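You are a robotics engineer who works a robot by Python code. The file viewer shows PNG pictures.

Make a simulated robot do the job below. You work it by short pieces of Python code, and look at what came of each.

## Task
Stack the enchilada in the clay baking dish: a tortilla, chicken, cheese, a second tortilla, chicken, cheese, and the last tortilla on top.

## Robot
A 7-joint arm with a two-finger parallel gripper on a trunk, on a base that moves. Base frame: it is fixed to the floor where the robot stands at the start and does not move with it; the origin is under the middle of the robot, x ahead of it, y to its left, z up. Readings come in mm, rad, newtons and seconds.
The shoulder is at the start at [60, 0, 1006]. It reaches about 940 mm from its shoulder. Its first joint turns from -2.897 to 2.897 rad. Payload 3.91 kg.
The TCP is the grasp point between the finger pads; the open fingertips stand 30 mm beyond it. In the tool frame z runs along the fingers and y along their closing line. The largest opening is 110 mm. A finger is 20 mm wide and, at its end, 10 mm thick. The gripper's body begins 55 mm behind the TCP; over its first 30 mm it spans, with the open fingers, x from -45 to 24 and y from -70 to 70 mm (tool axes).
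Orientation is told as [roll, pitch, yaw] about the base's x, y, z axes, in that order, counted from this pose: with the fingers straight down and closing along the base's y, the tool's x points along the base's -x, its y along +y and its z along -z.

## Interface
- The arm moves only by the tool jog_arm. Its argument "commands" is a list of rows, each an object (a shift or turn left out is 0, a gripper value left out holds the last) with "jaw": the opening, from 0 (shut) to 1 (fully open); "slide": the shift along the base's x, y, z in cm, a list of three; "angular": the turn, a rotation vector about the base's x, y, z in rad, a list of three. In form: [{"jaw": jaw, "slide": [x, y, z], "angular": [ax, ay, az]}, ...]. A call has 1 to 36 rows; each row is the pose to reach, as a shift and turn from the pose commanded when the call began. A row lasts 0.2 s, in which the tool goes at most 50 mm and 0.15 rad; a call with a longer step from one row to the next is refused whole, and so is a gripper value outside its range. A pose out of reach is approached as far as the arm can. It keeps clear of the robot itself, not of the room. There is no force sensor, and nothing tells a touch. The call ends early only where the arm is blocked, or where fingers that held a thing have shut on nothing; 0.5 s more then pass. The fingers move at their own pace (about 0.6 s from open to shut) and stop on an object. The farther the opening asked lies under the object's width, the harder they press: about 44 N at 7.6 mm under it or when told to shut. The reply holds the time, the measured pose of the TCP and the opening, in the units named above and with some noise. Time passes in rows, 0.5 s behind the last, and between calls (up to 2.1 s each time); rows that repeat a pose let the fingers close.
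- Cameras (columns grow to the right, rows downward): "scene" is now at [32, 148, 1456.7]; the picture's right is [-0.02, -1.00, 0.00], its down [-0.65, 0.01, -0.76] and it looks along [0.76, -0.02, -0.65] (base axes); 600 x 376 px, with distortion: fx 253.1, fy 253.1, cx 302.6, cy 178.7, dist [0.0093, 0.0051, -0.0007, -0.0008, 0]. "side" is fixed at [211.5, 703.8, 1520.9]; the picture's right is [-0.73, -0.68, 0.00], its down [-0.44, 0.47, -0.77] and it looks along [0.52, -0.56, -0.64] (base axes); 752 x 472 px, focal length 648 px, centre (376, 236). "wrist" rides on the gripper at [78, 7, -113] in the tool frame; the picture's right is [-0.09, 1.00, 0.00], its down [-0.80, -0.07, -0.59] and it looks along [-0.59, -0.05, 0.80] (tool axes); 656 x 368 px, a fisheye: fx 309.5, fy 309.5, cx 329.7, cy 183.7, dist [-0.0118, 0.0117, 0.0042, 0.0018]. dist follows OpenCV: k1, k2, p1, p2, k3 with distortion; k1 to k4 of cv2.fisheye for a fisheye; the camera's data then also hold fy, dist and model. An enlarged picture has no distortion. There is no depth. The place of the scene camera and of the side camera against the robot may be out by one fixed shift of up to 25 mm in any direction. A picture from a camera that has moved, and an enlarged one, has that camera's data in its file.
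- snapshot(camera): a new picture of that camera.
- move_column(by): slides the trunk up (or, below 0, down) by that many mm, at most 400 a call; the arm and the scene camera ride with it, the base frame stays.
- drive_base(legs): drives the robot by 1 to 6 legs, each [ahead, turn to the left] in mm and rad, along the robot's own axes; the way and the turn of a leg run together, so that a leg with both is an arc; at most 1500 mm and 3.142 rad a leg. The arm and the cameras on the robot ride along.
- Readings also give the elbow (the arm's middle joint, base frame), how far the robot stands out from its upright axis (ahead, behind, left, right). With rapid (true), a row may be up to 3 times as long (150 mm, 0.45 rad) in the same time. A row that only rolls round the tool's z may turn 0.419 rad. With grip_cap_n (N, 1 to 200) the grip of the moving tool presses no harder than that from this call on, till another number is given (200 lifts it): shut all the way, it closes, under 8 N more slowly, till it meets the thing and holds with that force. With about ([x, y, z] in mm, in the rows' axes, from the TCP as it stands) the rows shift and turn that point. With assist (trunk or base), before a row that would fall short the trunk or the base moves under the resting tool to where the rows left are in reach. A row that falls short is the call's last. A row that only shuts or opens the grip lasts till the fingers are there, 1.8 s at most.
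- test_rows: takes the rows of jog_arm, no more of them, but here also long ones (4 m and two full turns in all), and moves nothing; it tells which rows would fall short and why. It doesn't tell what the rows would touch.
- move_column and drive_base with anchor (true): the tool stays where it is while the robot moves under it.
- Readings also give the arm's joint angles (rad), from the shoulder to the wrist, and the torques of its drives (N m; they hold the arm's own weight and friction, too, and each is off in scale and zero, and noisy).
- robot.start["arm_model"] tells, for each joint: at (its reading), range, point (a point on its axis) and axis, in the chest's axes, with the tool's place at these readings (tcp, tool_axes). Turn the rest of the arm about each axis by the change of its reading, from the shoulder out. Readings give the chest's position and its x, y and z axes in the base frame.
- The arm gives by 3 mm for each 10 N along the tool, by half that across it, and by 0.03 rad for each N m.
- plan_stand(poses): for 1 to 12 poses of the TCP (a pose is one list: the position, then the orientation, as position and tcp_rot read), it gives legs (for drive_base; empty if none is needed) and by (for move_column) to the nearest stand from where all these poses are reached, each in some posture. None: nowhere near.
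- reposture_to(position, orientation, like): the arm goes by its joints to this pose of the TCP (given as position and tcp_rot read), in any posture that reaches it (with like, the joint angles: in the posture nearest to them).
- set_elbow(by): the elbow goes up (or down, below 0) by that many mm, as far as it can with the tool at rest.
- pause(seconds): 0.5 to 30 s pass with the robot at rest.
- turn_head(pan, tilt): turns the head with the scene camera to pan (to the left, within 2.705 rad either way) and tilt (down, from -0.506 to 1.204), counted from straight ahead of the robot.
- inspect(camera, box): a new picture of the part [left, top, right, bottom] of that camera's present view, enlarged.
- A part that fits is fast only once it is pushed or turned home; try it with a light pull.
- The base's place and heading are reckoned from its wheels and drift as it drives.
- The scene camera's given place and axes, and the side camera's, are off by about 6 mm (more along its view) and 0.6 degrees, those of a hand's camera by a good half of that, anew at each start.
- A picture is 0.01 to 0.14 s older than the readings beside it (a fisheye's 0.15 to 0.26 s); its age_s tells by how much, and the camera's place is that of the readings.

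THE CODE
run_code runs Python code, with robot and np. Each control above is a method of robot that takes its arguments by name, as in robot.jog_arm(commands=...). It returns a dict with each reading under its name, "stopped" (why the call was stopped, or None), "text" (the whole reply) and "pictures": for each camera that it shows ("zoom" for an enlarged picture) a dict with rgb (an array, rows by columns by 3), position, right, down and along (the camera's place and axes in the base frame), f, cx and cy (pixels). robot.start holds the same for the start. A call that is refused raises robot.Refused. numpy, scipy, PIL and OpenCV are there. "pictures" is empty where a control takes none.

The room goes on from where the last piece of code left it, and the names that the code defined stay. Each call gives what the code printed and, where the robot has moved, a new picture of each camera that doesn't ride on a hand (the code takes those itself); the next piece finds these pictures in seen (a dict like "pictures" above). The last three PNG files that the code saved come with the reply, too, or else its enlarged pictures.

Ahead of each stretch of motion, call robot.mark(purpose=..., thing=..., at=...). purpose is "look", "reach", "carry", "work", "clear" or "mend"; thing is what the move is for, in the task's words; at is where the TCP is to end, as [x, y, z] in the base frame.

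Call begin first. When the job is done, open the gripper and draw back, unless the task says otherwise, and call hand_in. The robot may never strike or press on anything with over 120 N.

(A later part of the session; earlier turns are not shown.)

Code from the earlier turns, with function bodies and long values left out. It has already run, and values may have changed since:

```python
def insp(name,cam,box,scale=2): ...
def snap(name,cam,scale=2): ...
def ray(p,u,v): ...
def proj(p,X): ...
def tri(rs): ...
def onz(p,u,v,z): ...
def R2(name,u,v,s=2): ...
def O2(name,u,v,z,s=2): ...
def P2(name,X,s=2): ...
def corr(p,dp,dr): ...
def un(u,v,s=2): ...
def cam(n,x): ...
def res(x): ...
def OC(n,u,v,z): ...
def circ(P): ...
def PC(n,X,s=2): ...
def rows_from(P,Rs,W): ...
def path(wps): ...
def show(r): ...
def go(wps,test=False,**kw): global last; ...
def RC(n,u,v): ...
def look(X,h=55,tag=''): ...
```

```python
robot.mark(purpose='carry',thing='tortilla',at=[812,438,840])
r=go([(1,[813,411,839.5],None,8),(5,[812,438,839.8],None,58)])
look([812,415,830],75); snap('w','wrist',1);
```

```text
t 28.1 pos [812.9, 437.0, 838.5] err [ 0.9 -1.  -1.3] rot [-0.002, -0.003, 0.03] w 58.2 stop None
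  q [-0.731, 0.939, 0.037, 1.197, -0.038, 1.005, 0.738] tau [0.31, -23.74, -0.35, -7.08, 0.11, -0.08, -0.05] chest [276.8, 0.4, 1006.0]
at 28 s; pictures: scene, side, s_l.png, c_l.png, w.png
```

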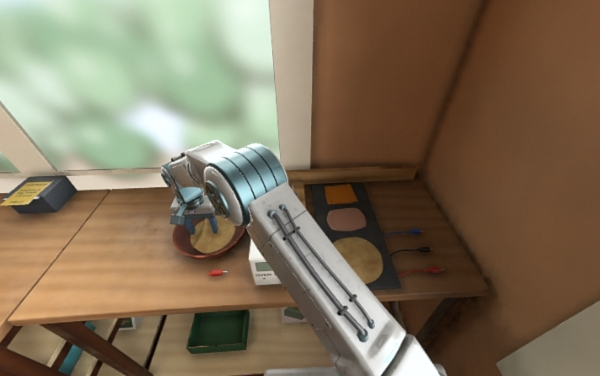

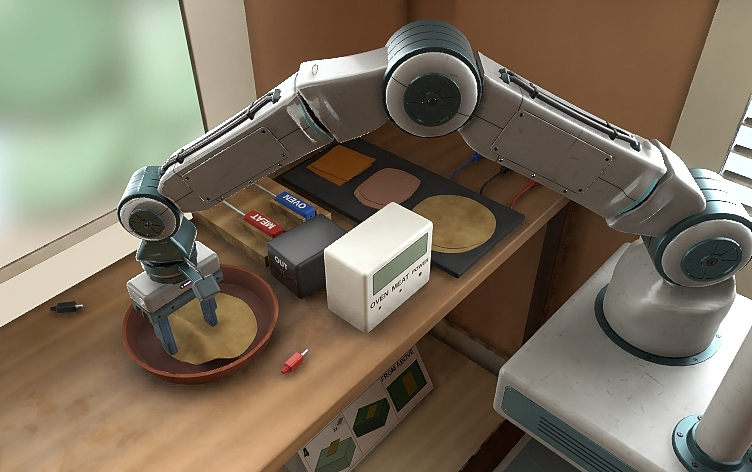

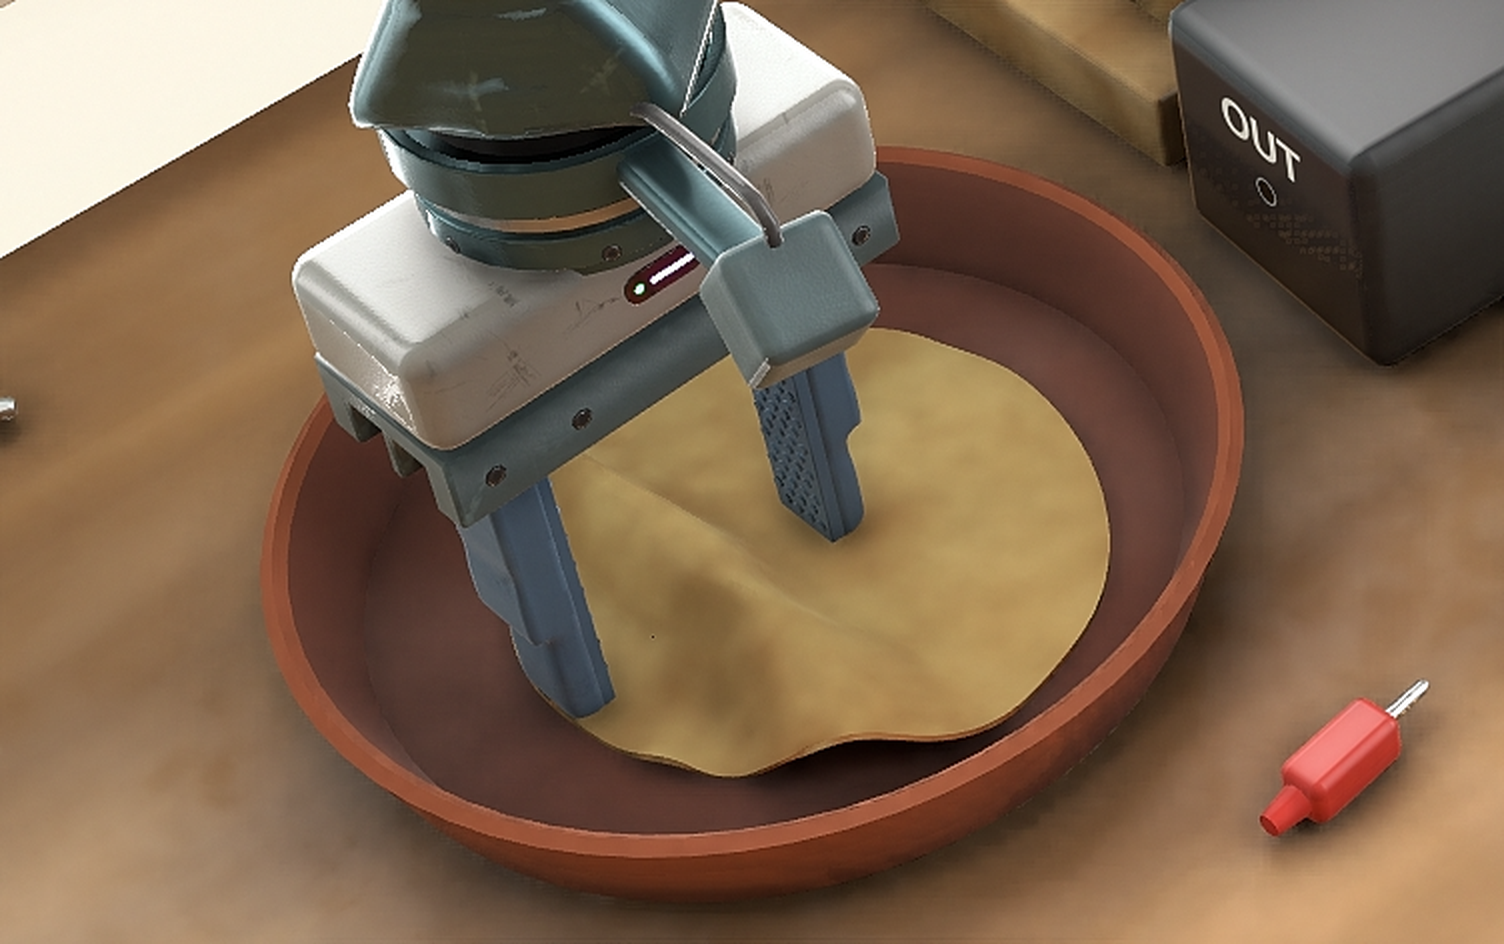

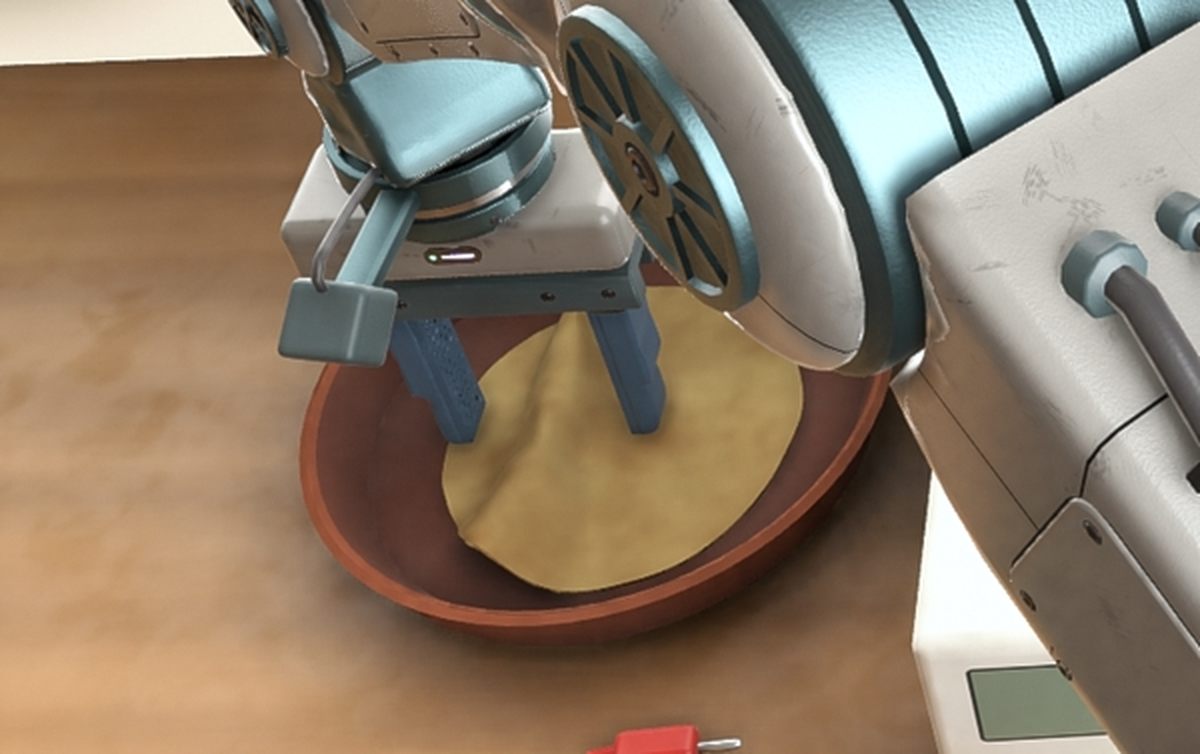

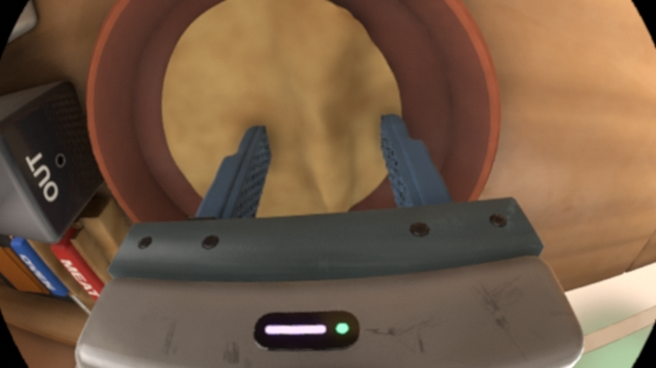

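```python
r=go([(1,[812,438,838.0],None,58),(2,[812,440.5,838.0],None,63)])
look([812,415,830],75); snap('w','wrist',1);
```

```text
t 29.5 pos [811.8, 440.3, 838.6] err [-0.2 -0.2  0.6] rot [0.0, -0.003, 0.031] w 60.7 stop None
  q [-0.733, 0.944, 0.037, 1.187, -0.038, 1.009, 0.74] tau [0.17, -22.23, -0.34, -6.47, 0.05, 0.01, -0.09] chest [276.7, 0.3, 1006.0]
at 30 s; pictures: scene, side, s_l.png, c_l.png, w.png
```

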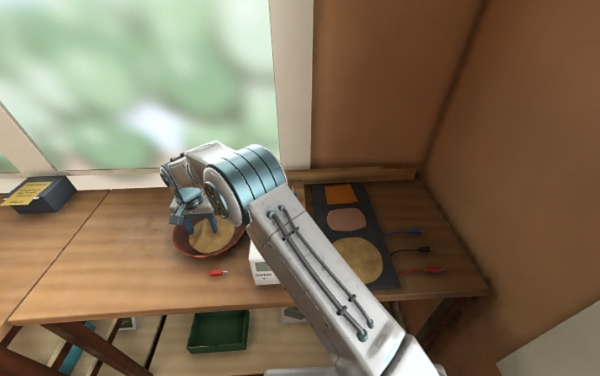

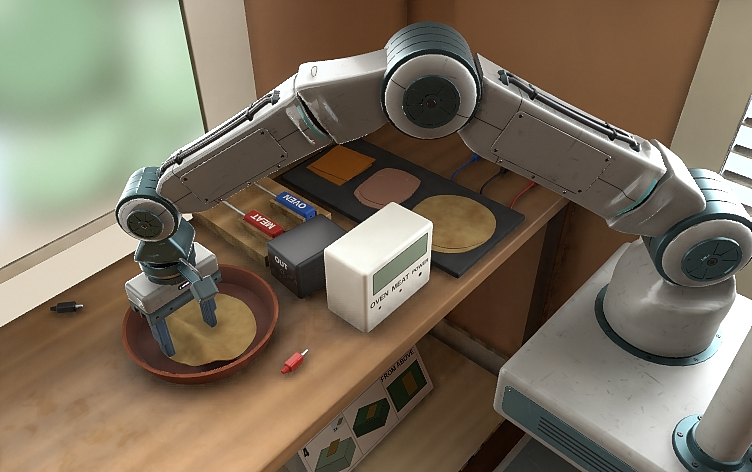

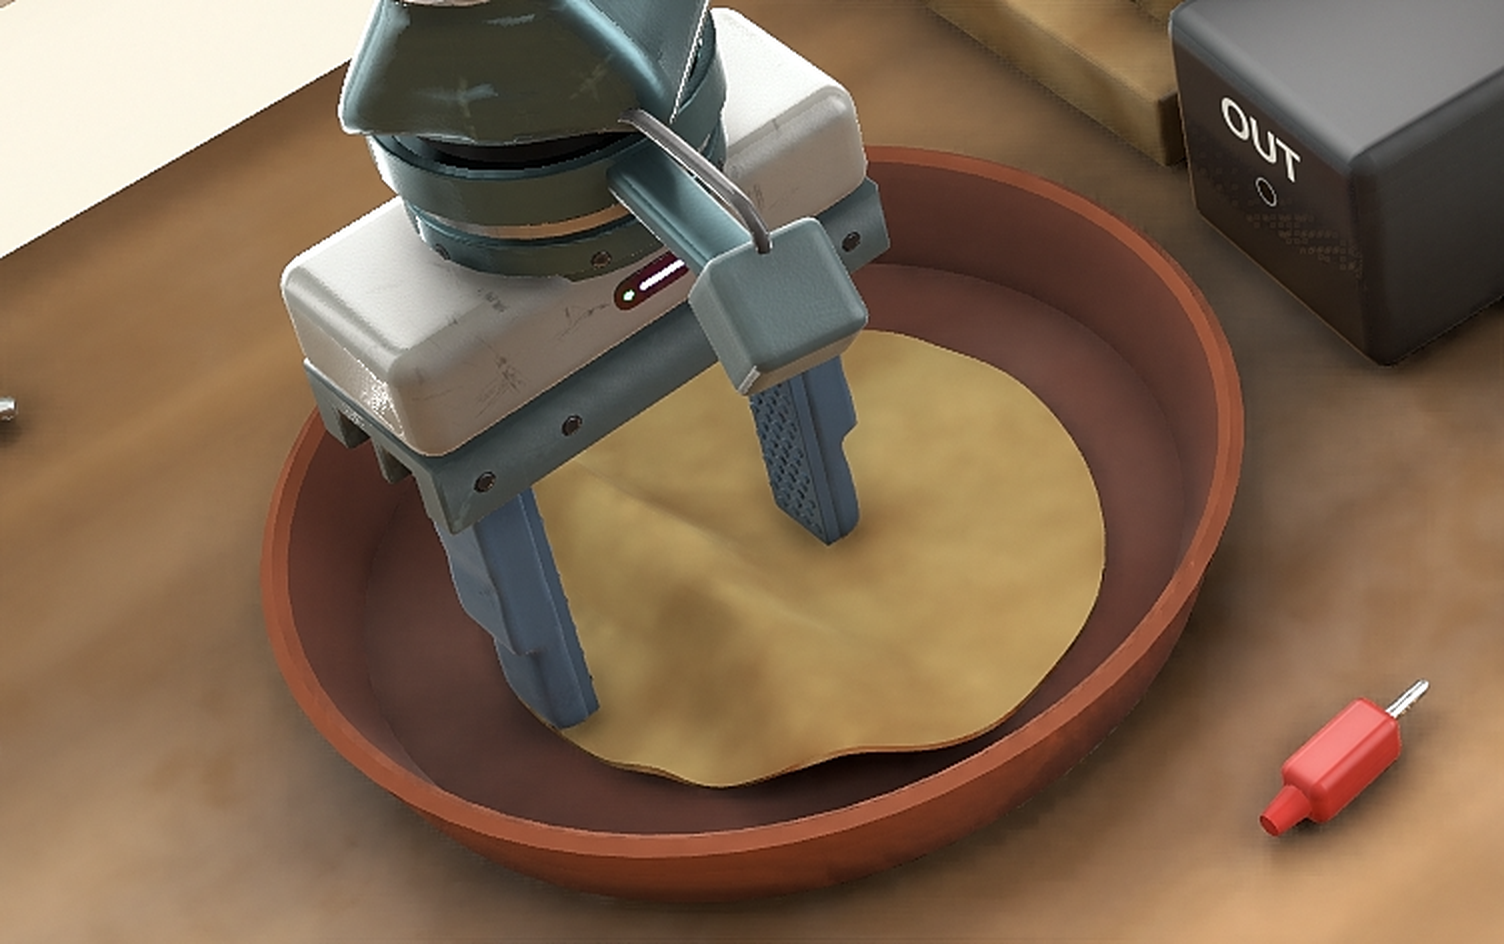

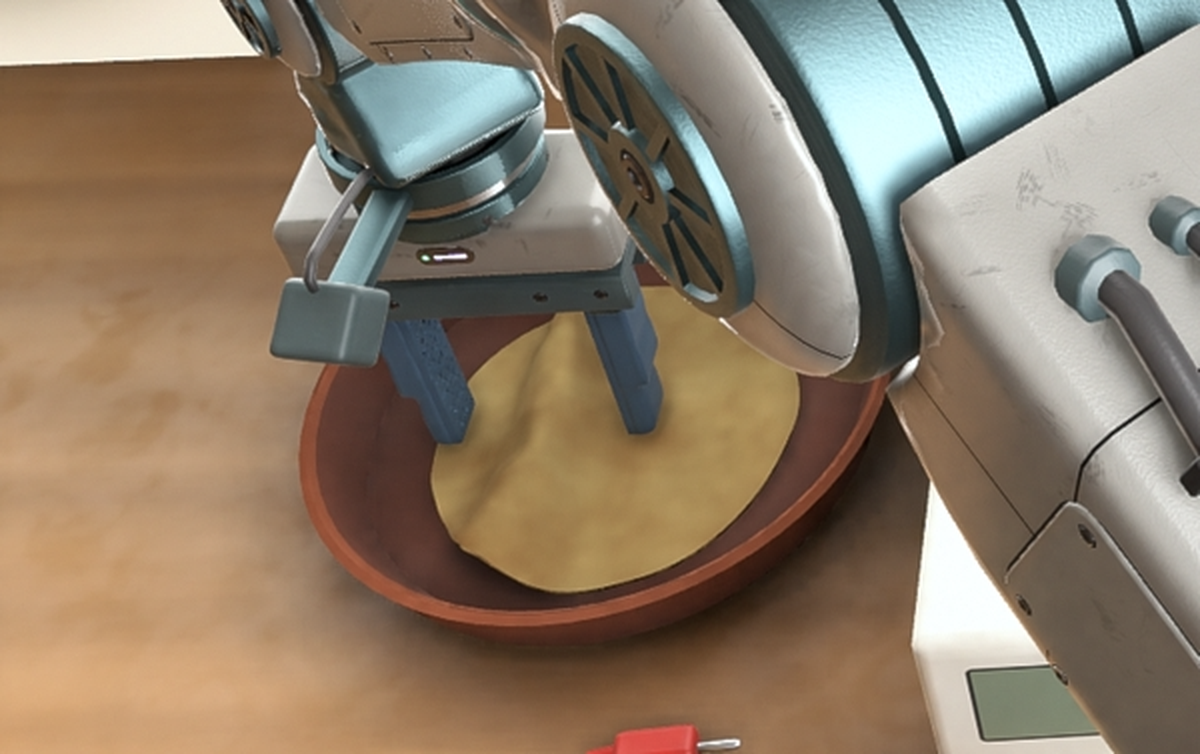

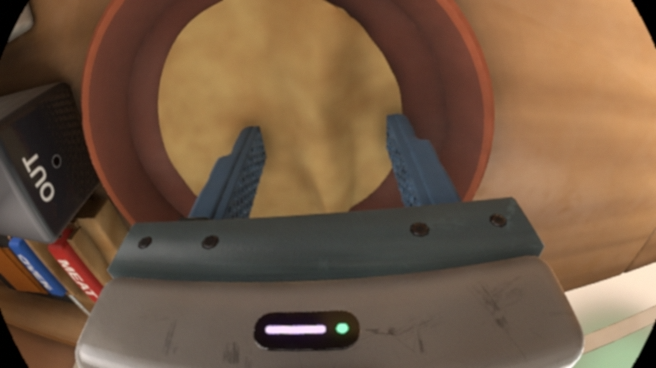

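```python
for n,p in dict(FL=(345,455),ML=(345,570),L=(329,520),NL=(430,670),NM=(600,684),NR=(793,625),MR=(778,505),FR=(692,397),FM=(520,393)).items(): print(n,OC('c_a2',*p,817.7))
for n,p in dict(FL=(315,434),L=(283,540),NL=(355,668)).items(): print('k2',n,OC('c_a2',*p,816))
```

```text
FL [868.1  38.1 817.7]
ML [830.8  42.3 817.7]
L [846.8  44.5 817.7]
NL [799.8  25.8 817.7]
NM [794.5 -13.5 817.7]
NR [810.6 -62.5 817.7]
MR [848.2 -67.1 817.7]
FR [885.1 -53.  817.7]
FM [887.9  -9.2 817.7]
k2 FL [876.9  44.5 816. ]
k2 L [842.2  56.2 816. ]
k2 NL [802.3  43.1 816. ]
at 30 s; pictures: none, as the robot has not moved
```

```python
robot.mark(purpose='reach',thing='chicken',at=[839,2,846])
r=go([(2,[812,439,875],None,63),(3,[818,355,940],[0,0,0.05],60),(6,[833,105,940],[0,0,0.11],52),(3,[839,12,895],[0,0,0.13],50),(4,[839.5,2,849],None,50)])
insp('s_d','side',[110,245,320,395]); insp('s_k','side',[325,135,450,220]); snap('w','wrist');
```

```text
t 33.4 pos [838.1, 0.8, 848.9] err [-1.4 -1.2 -0.1] rot [-0.001, -0.002, 0.128] w 52.0 stop None
  q [-0.009, 0.602, -0.003, 1.843, 0.003, 0.695, -0.127] tau [0.24, -18.74, -0.83, -5.97, 0.05, -0.06, -0.05] chest [276.9, 0.2, 1006.0]
at 33 s; pictures: scene, side, s_d.png, s_k.png, w.png
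```

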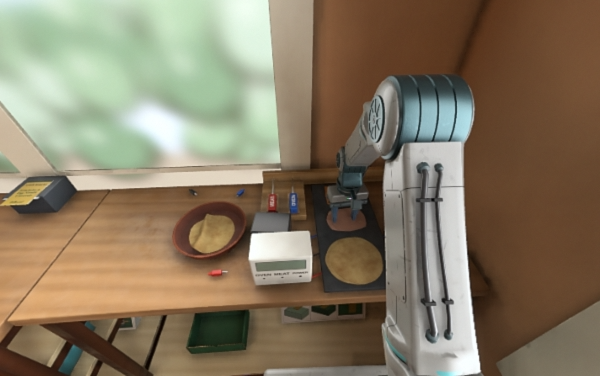

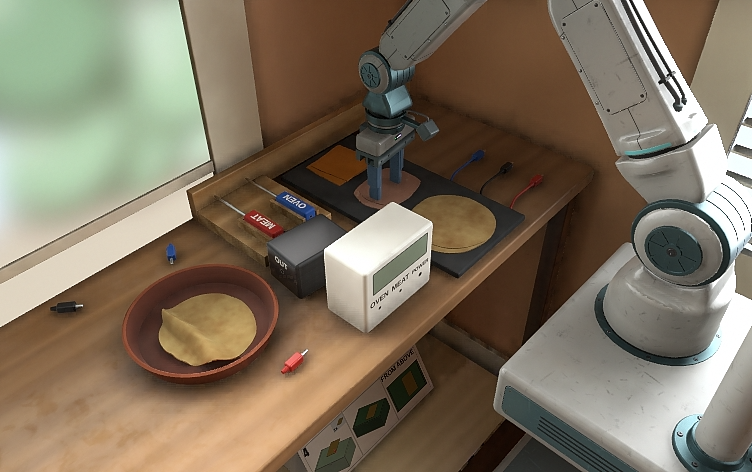

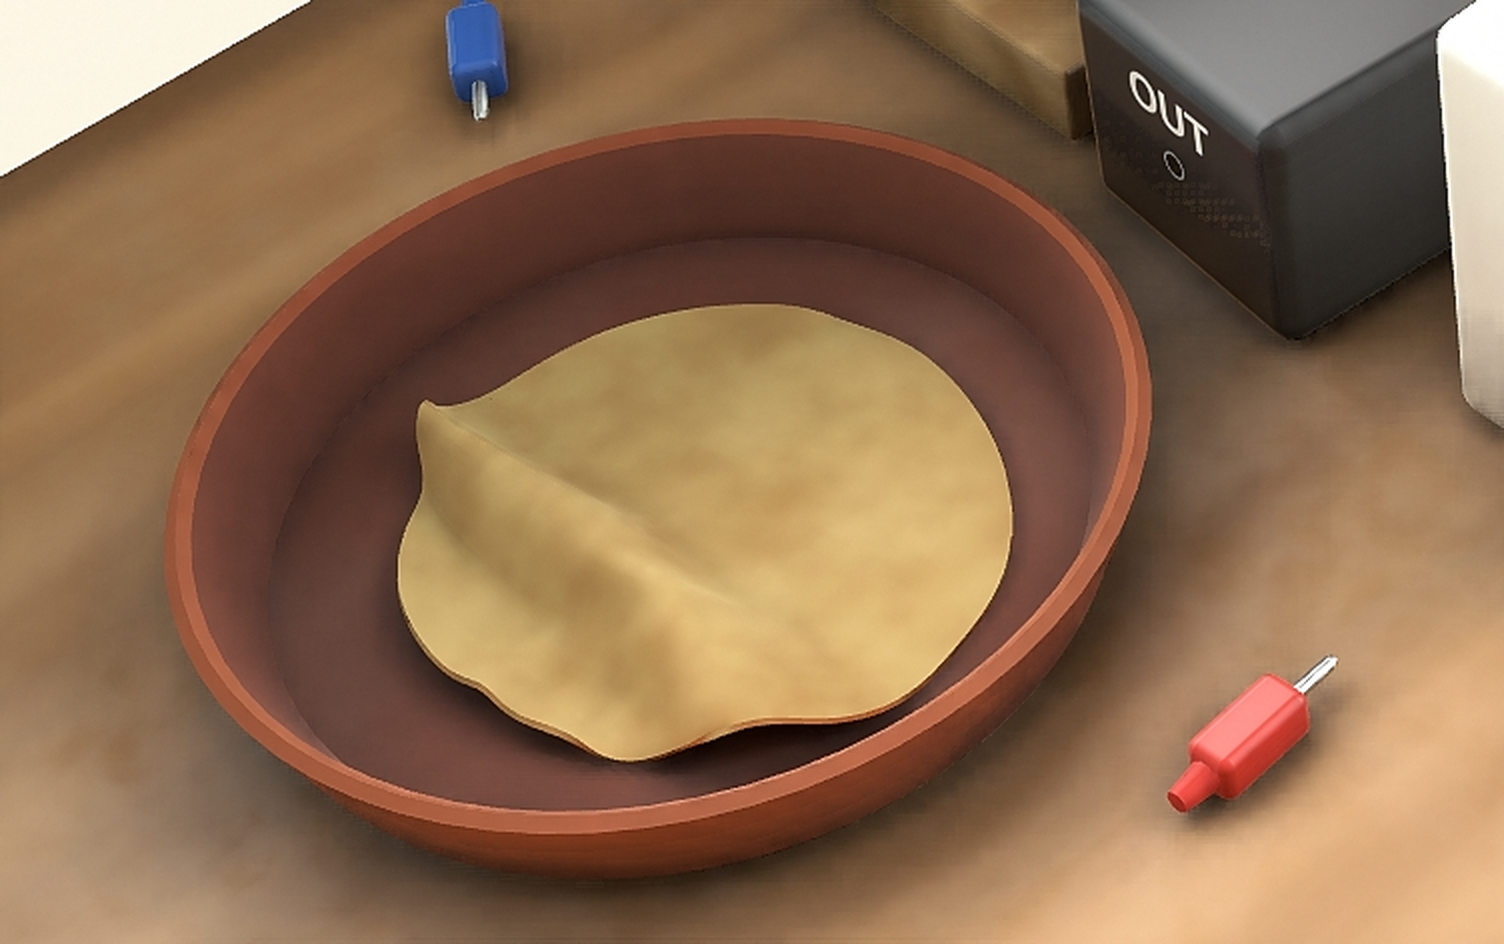

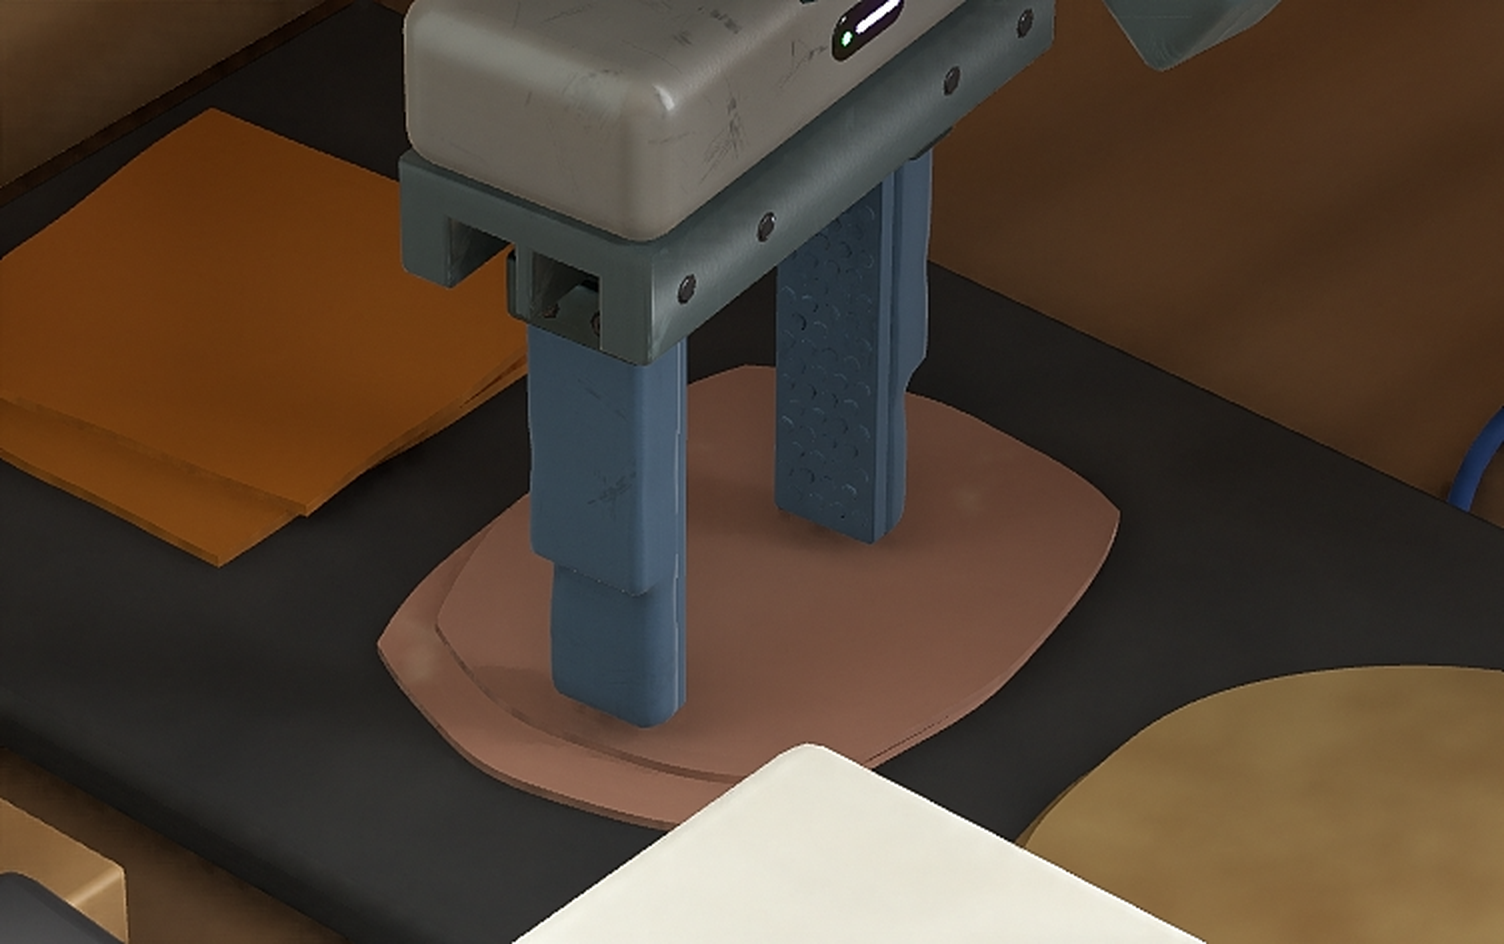

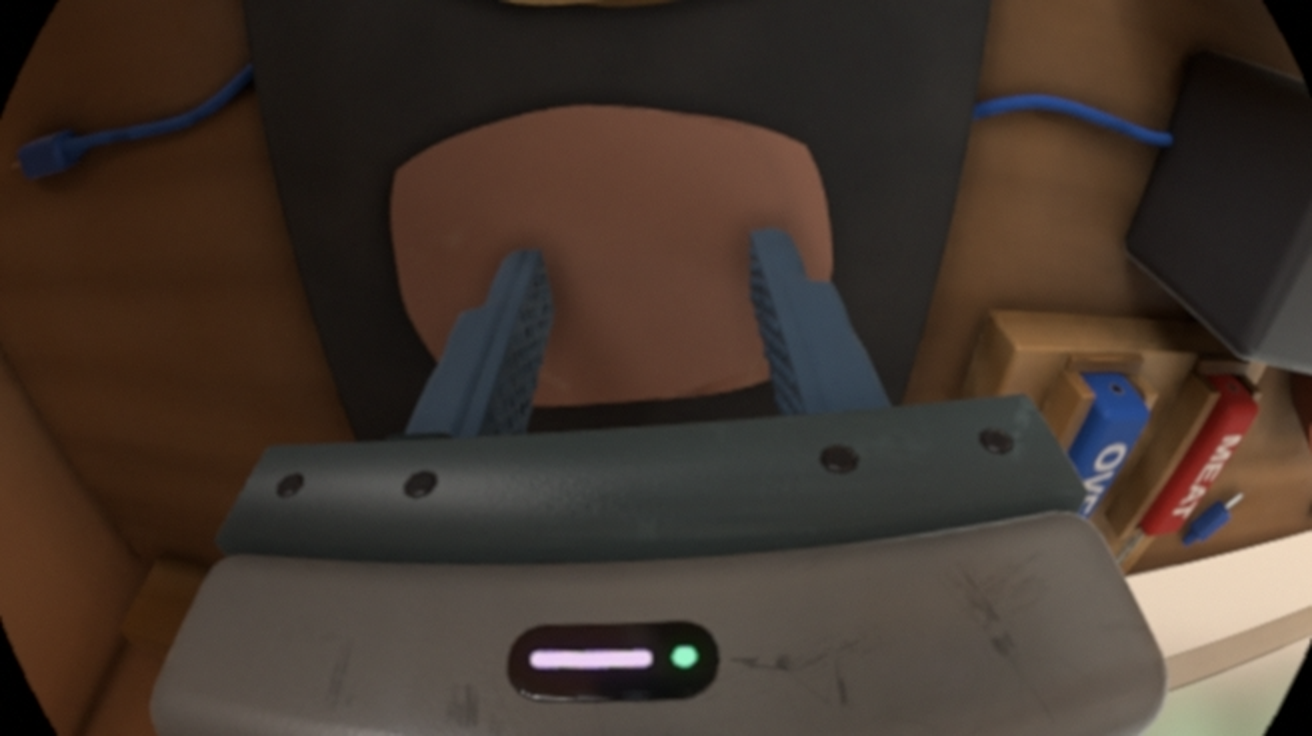

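```python
insp('c_t','scene',[178,208,246,258]); insp('s_t','side',[145,285,270,372]);
```

```text
at 33 s; pictures: c_t.png, s_t.png
```

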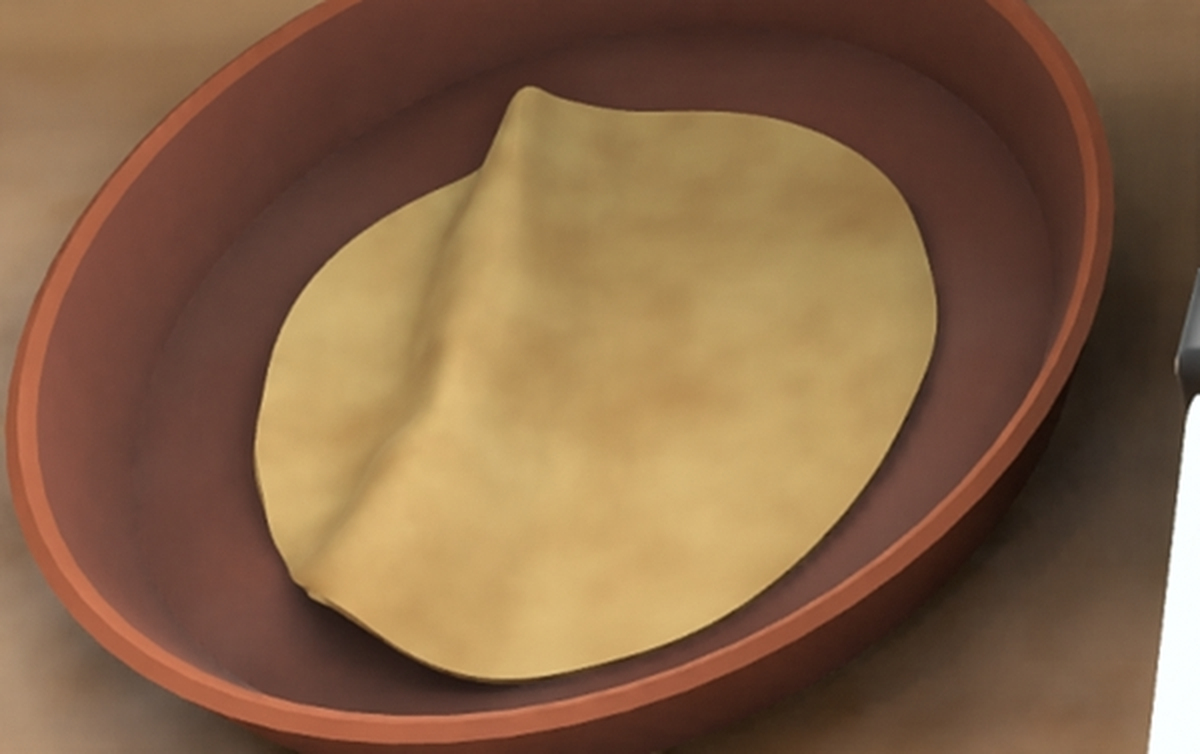

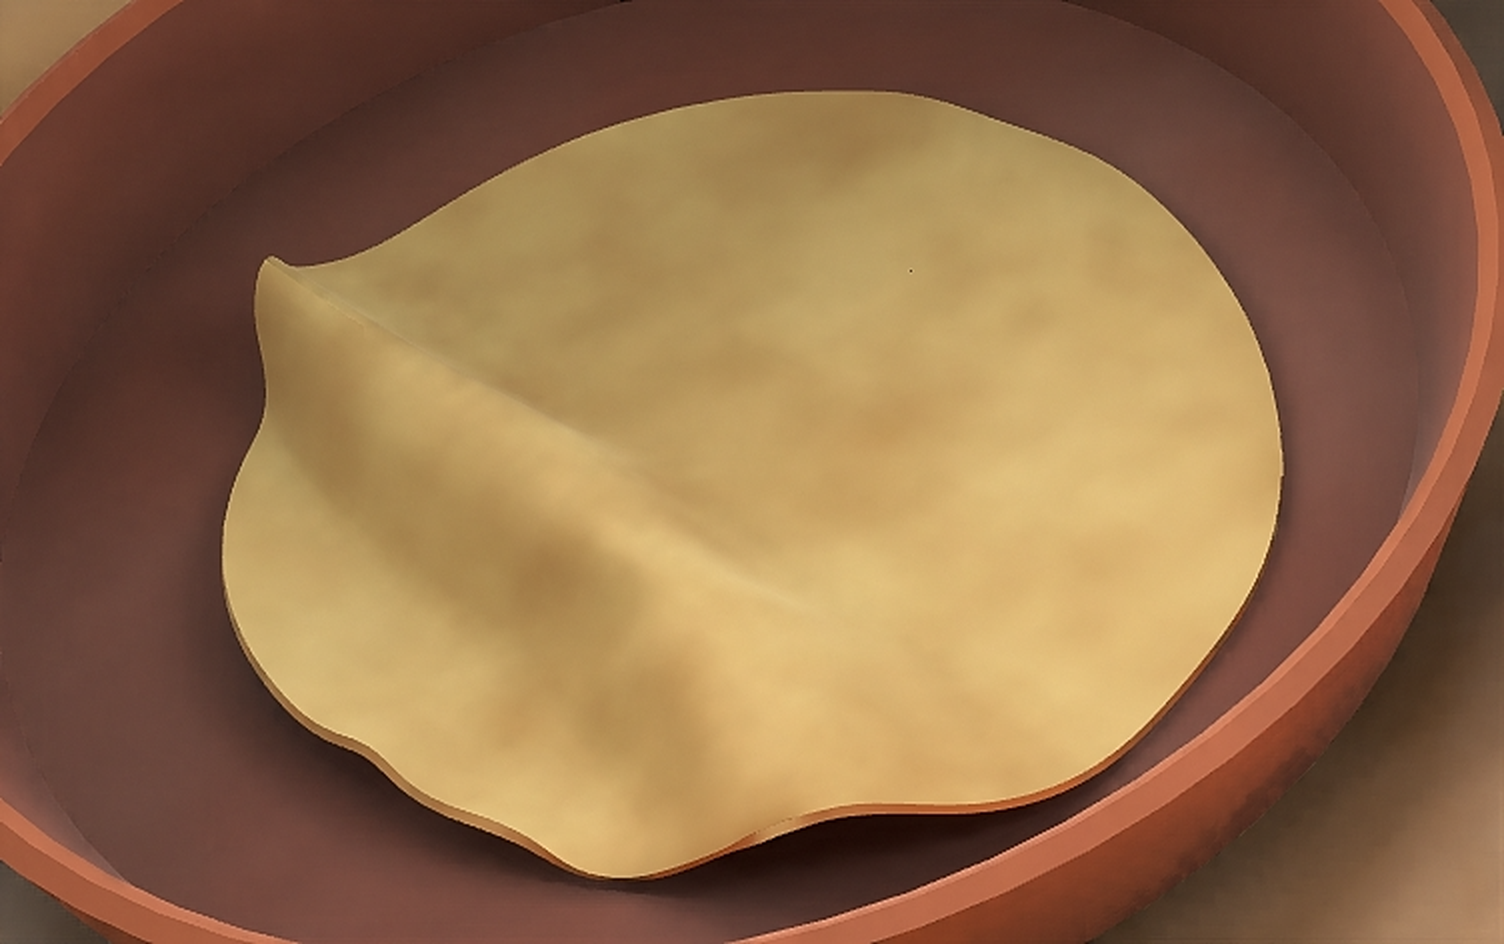

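```python
print(tri([RC('c_t',528,87),RC('s_t',270,258)]))
print(tri([RC('c_t',305,587),RC('s_t',790,820)]))
print(tri([RC('c_t',440,400),RC('s_t',670,580)]))
print([OC('c_t',*p,810.5) for p in [(937,310),(870,160),(850,495),(500,680),(256,450),(290,310),(700,112)]])
```

```text
(array([869.9, 439.5, 824.9]), [0.7135812019030725, 0.7135812019031542])
(array([743.2, 448.8, 824.6]), [1.301850354046767, 1.3018503540467645])
(array([786.9, 435.7, 823.6]), [1.4860249233938054, 1.4860249233937994])
[array([819.2, 345.8, 810.5]), array([860.6, 367.5, 810.5]), array([773.3, 354.8, 810.5]), array([732.8, 412.9, 810.5]), array([787.8, 475.9, 810.5]), array([823.3, 480. , 810.5]), array([875.5, 407.3, 810.5])]
at 33 s; pictures: none, as the robot has not moved
```

```python
print(OC('c_l',431,480,810.5),OC('c_l',799,400,810.5))
r=go([(1,[840,2,845],None,None)])
```

```text
[782.6 475.3 810.5] [815.9 345.4 810.5]
t 34.2 pos [839.9, 1.5, 844.6] err [-0.1 -0.5 -0.4] rot [-0.001, -0.004, 0.128] w 48.9 stop None
  q [-0.01, 0.609, -0.003, 1.84, 0.002, 0.689, -0.127] tau [0.16, -16.71, -0.84, -5.69, 0.01, -0.13, -0.06] chest [276.6, 0.2, 1006.0]
at 34 s; pictures: scene, side
```

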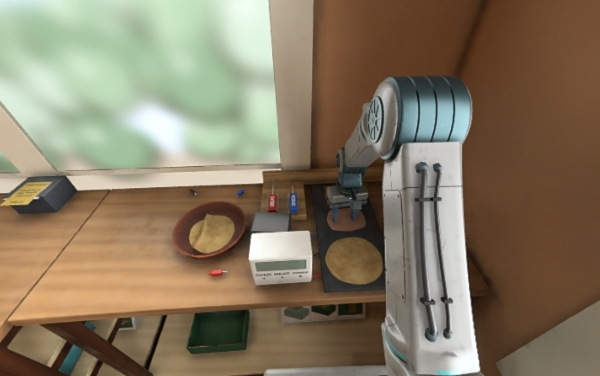

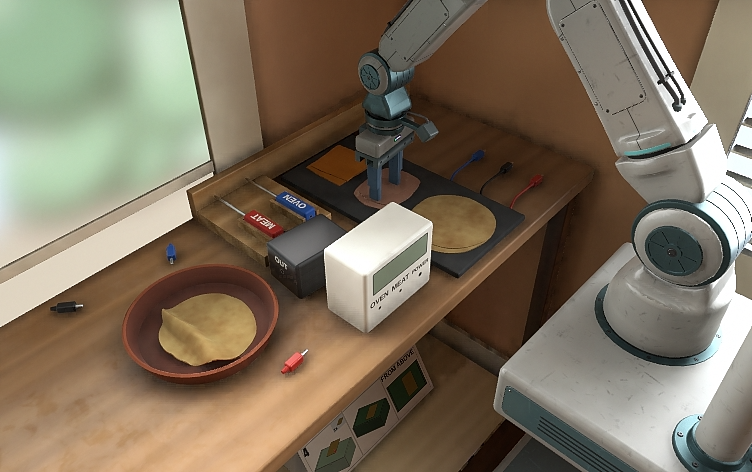

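```python
r=go([(1,[840,2,844.2],None,None),(1,None,None,0)],grip_cap_n=8)
insp('s_k','side',[325,135,450,220]); snap('w','wrist');
```

```text
t 37.7 pos [840.4, 1.8, 844.5] err [ 0.4 -0.2  0.3] rot [0.0, 0.001, 0.129] w 3.3 stop None
  q [-0.01, 0.613, -0.002, 1.834, 0.003, 0.698, -0.127] tau [-0.12, -16.1, -1.04, -5.53, -0.04, -0.11, -0.02] chest [276.6, 0.2, 1006.0]
at 38 s; pictures: scene, side, s_k.png, w.png
```

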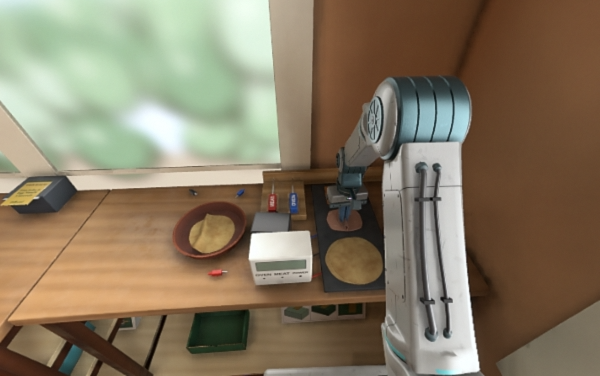

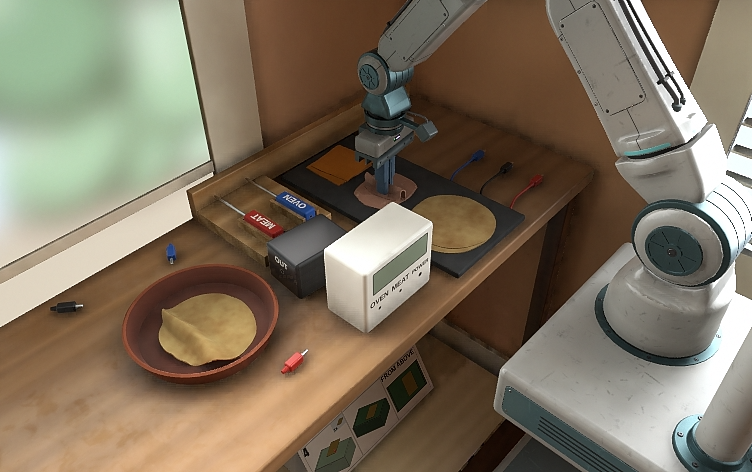

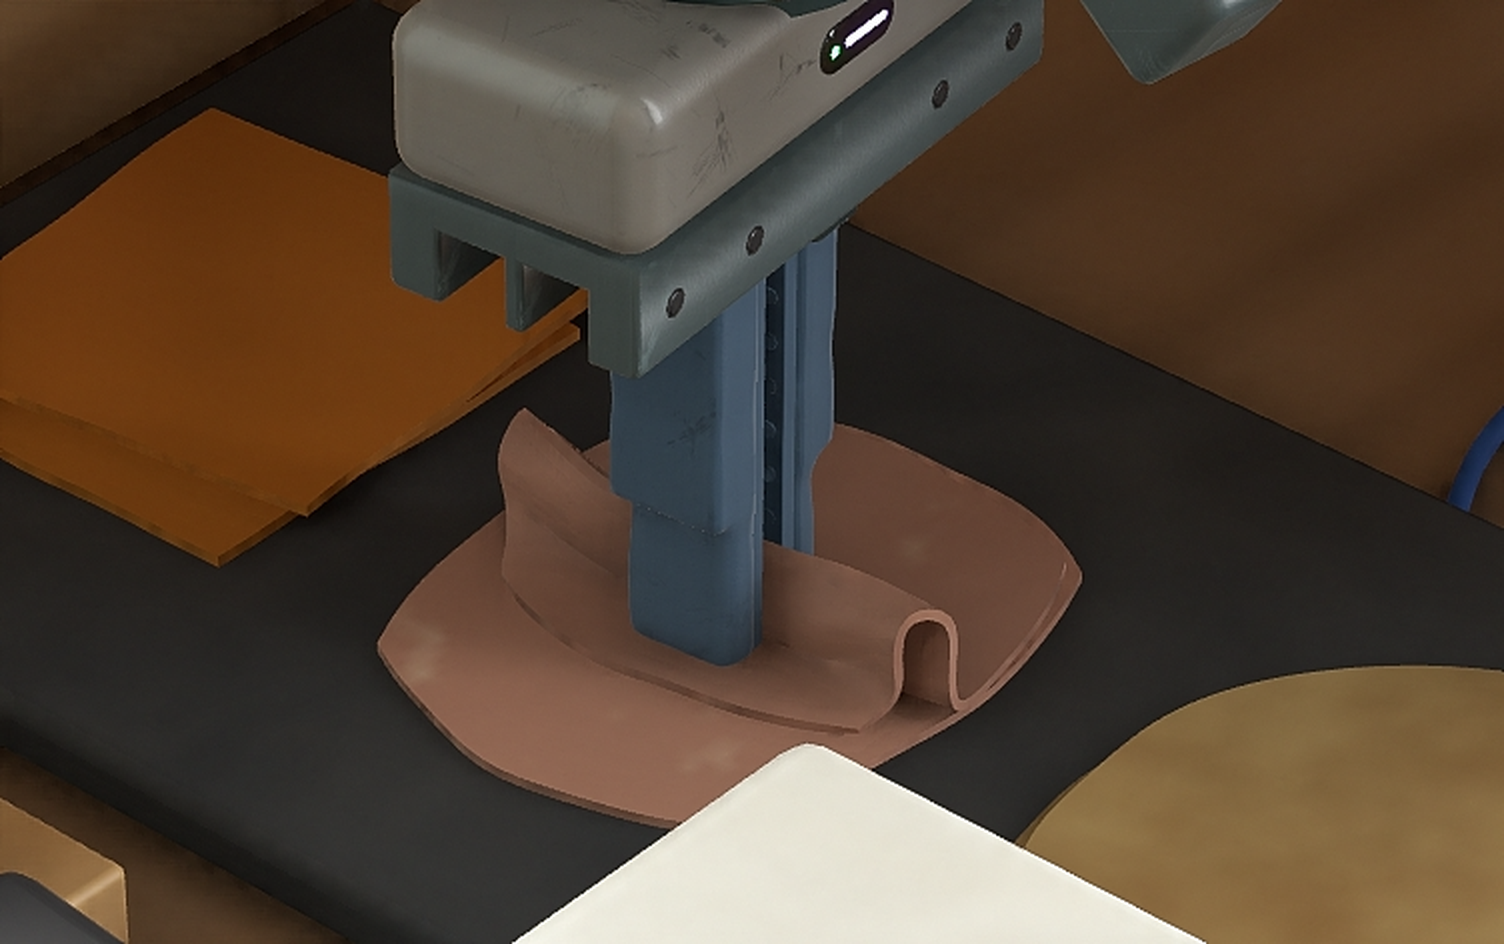

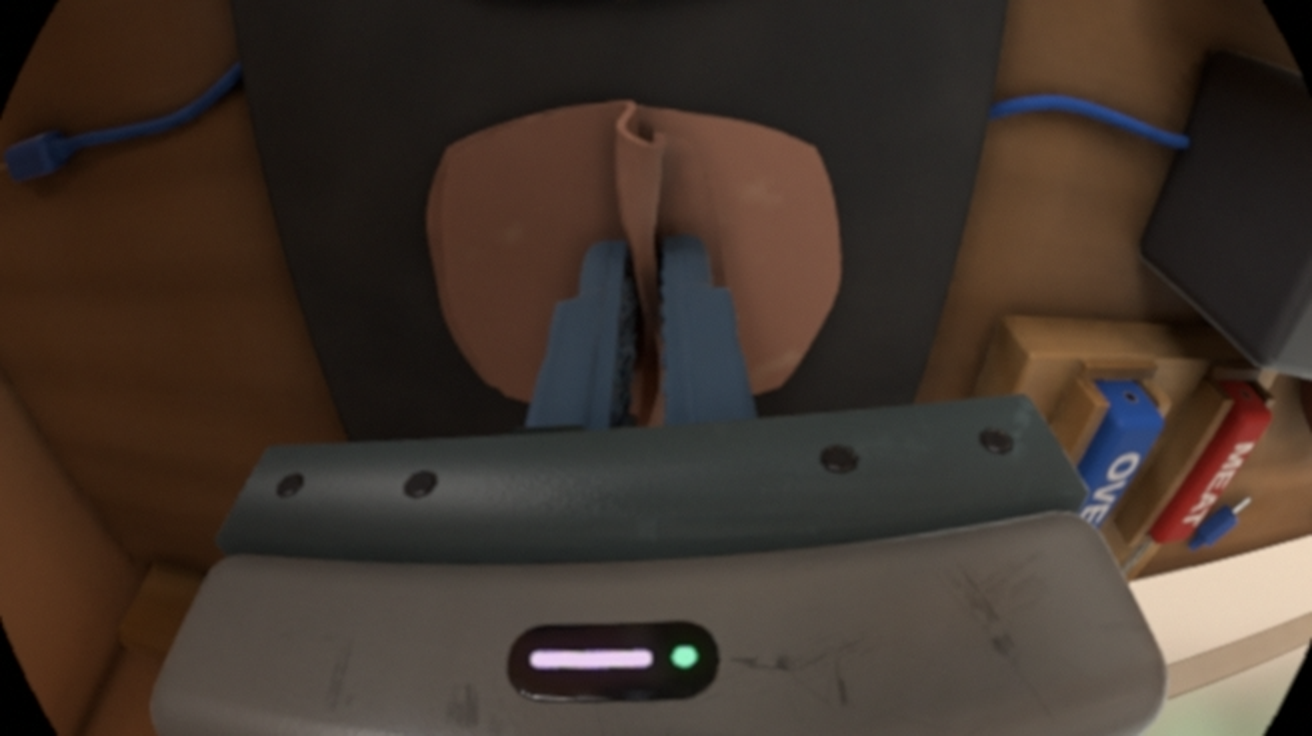

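```python
robot.mark(purpose='carry',thing='chicken',at=[806,426,841])
r=go([(2,[840,2,868],None,None),(4,[837,45,960],None,None),(7,[820,290,968],[0,0,0.06],None),(3,[809,352,932],[0,0,0.03],None),(3,[807,360,892],None,None)])
look([812,400,840],75); snap('w','wrist',1);
```

```text
t 41.9 pos [806.7, 358.8, 890.1] err [-0.3 -1.2 -1.9] rot [-0.003, 0.0, 0.035] w 3.3 stop None
  q [-0.618, 0.73, 0.063, 1.447, -0.052, 0.967, 0.656] tau [0.39, -21.91, -0.39, -7.18, 0.06, -0.07, -0.07] chest [276.9, 0.4, 1006.0]
at 42 s; pictures: scene, side, s_l.png, c_l.png, w.png
```

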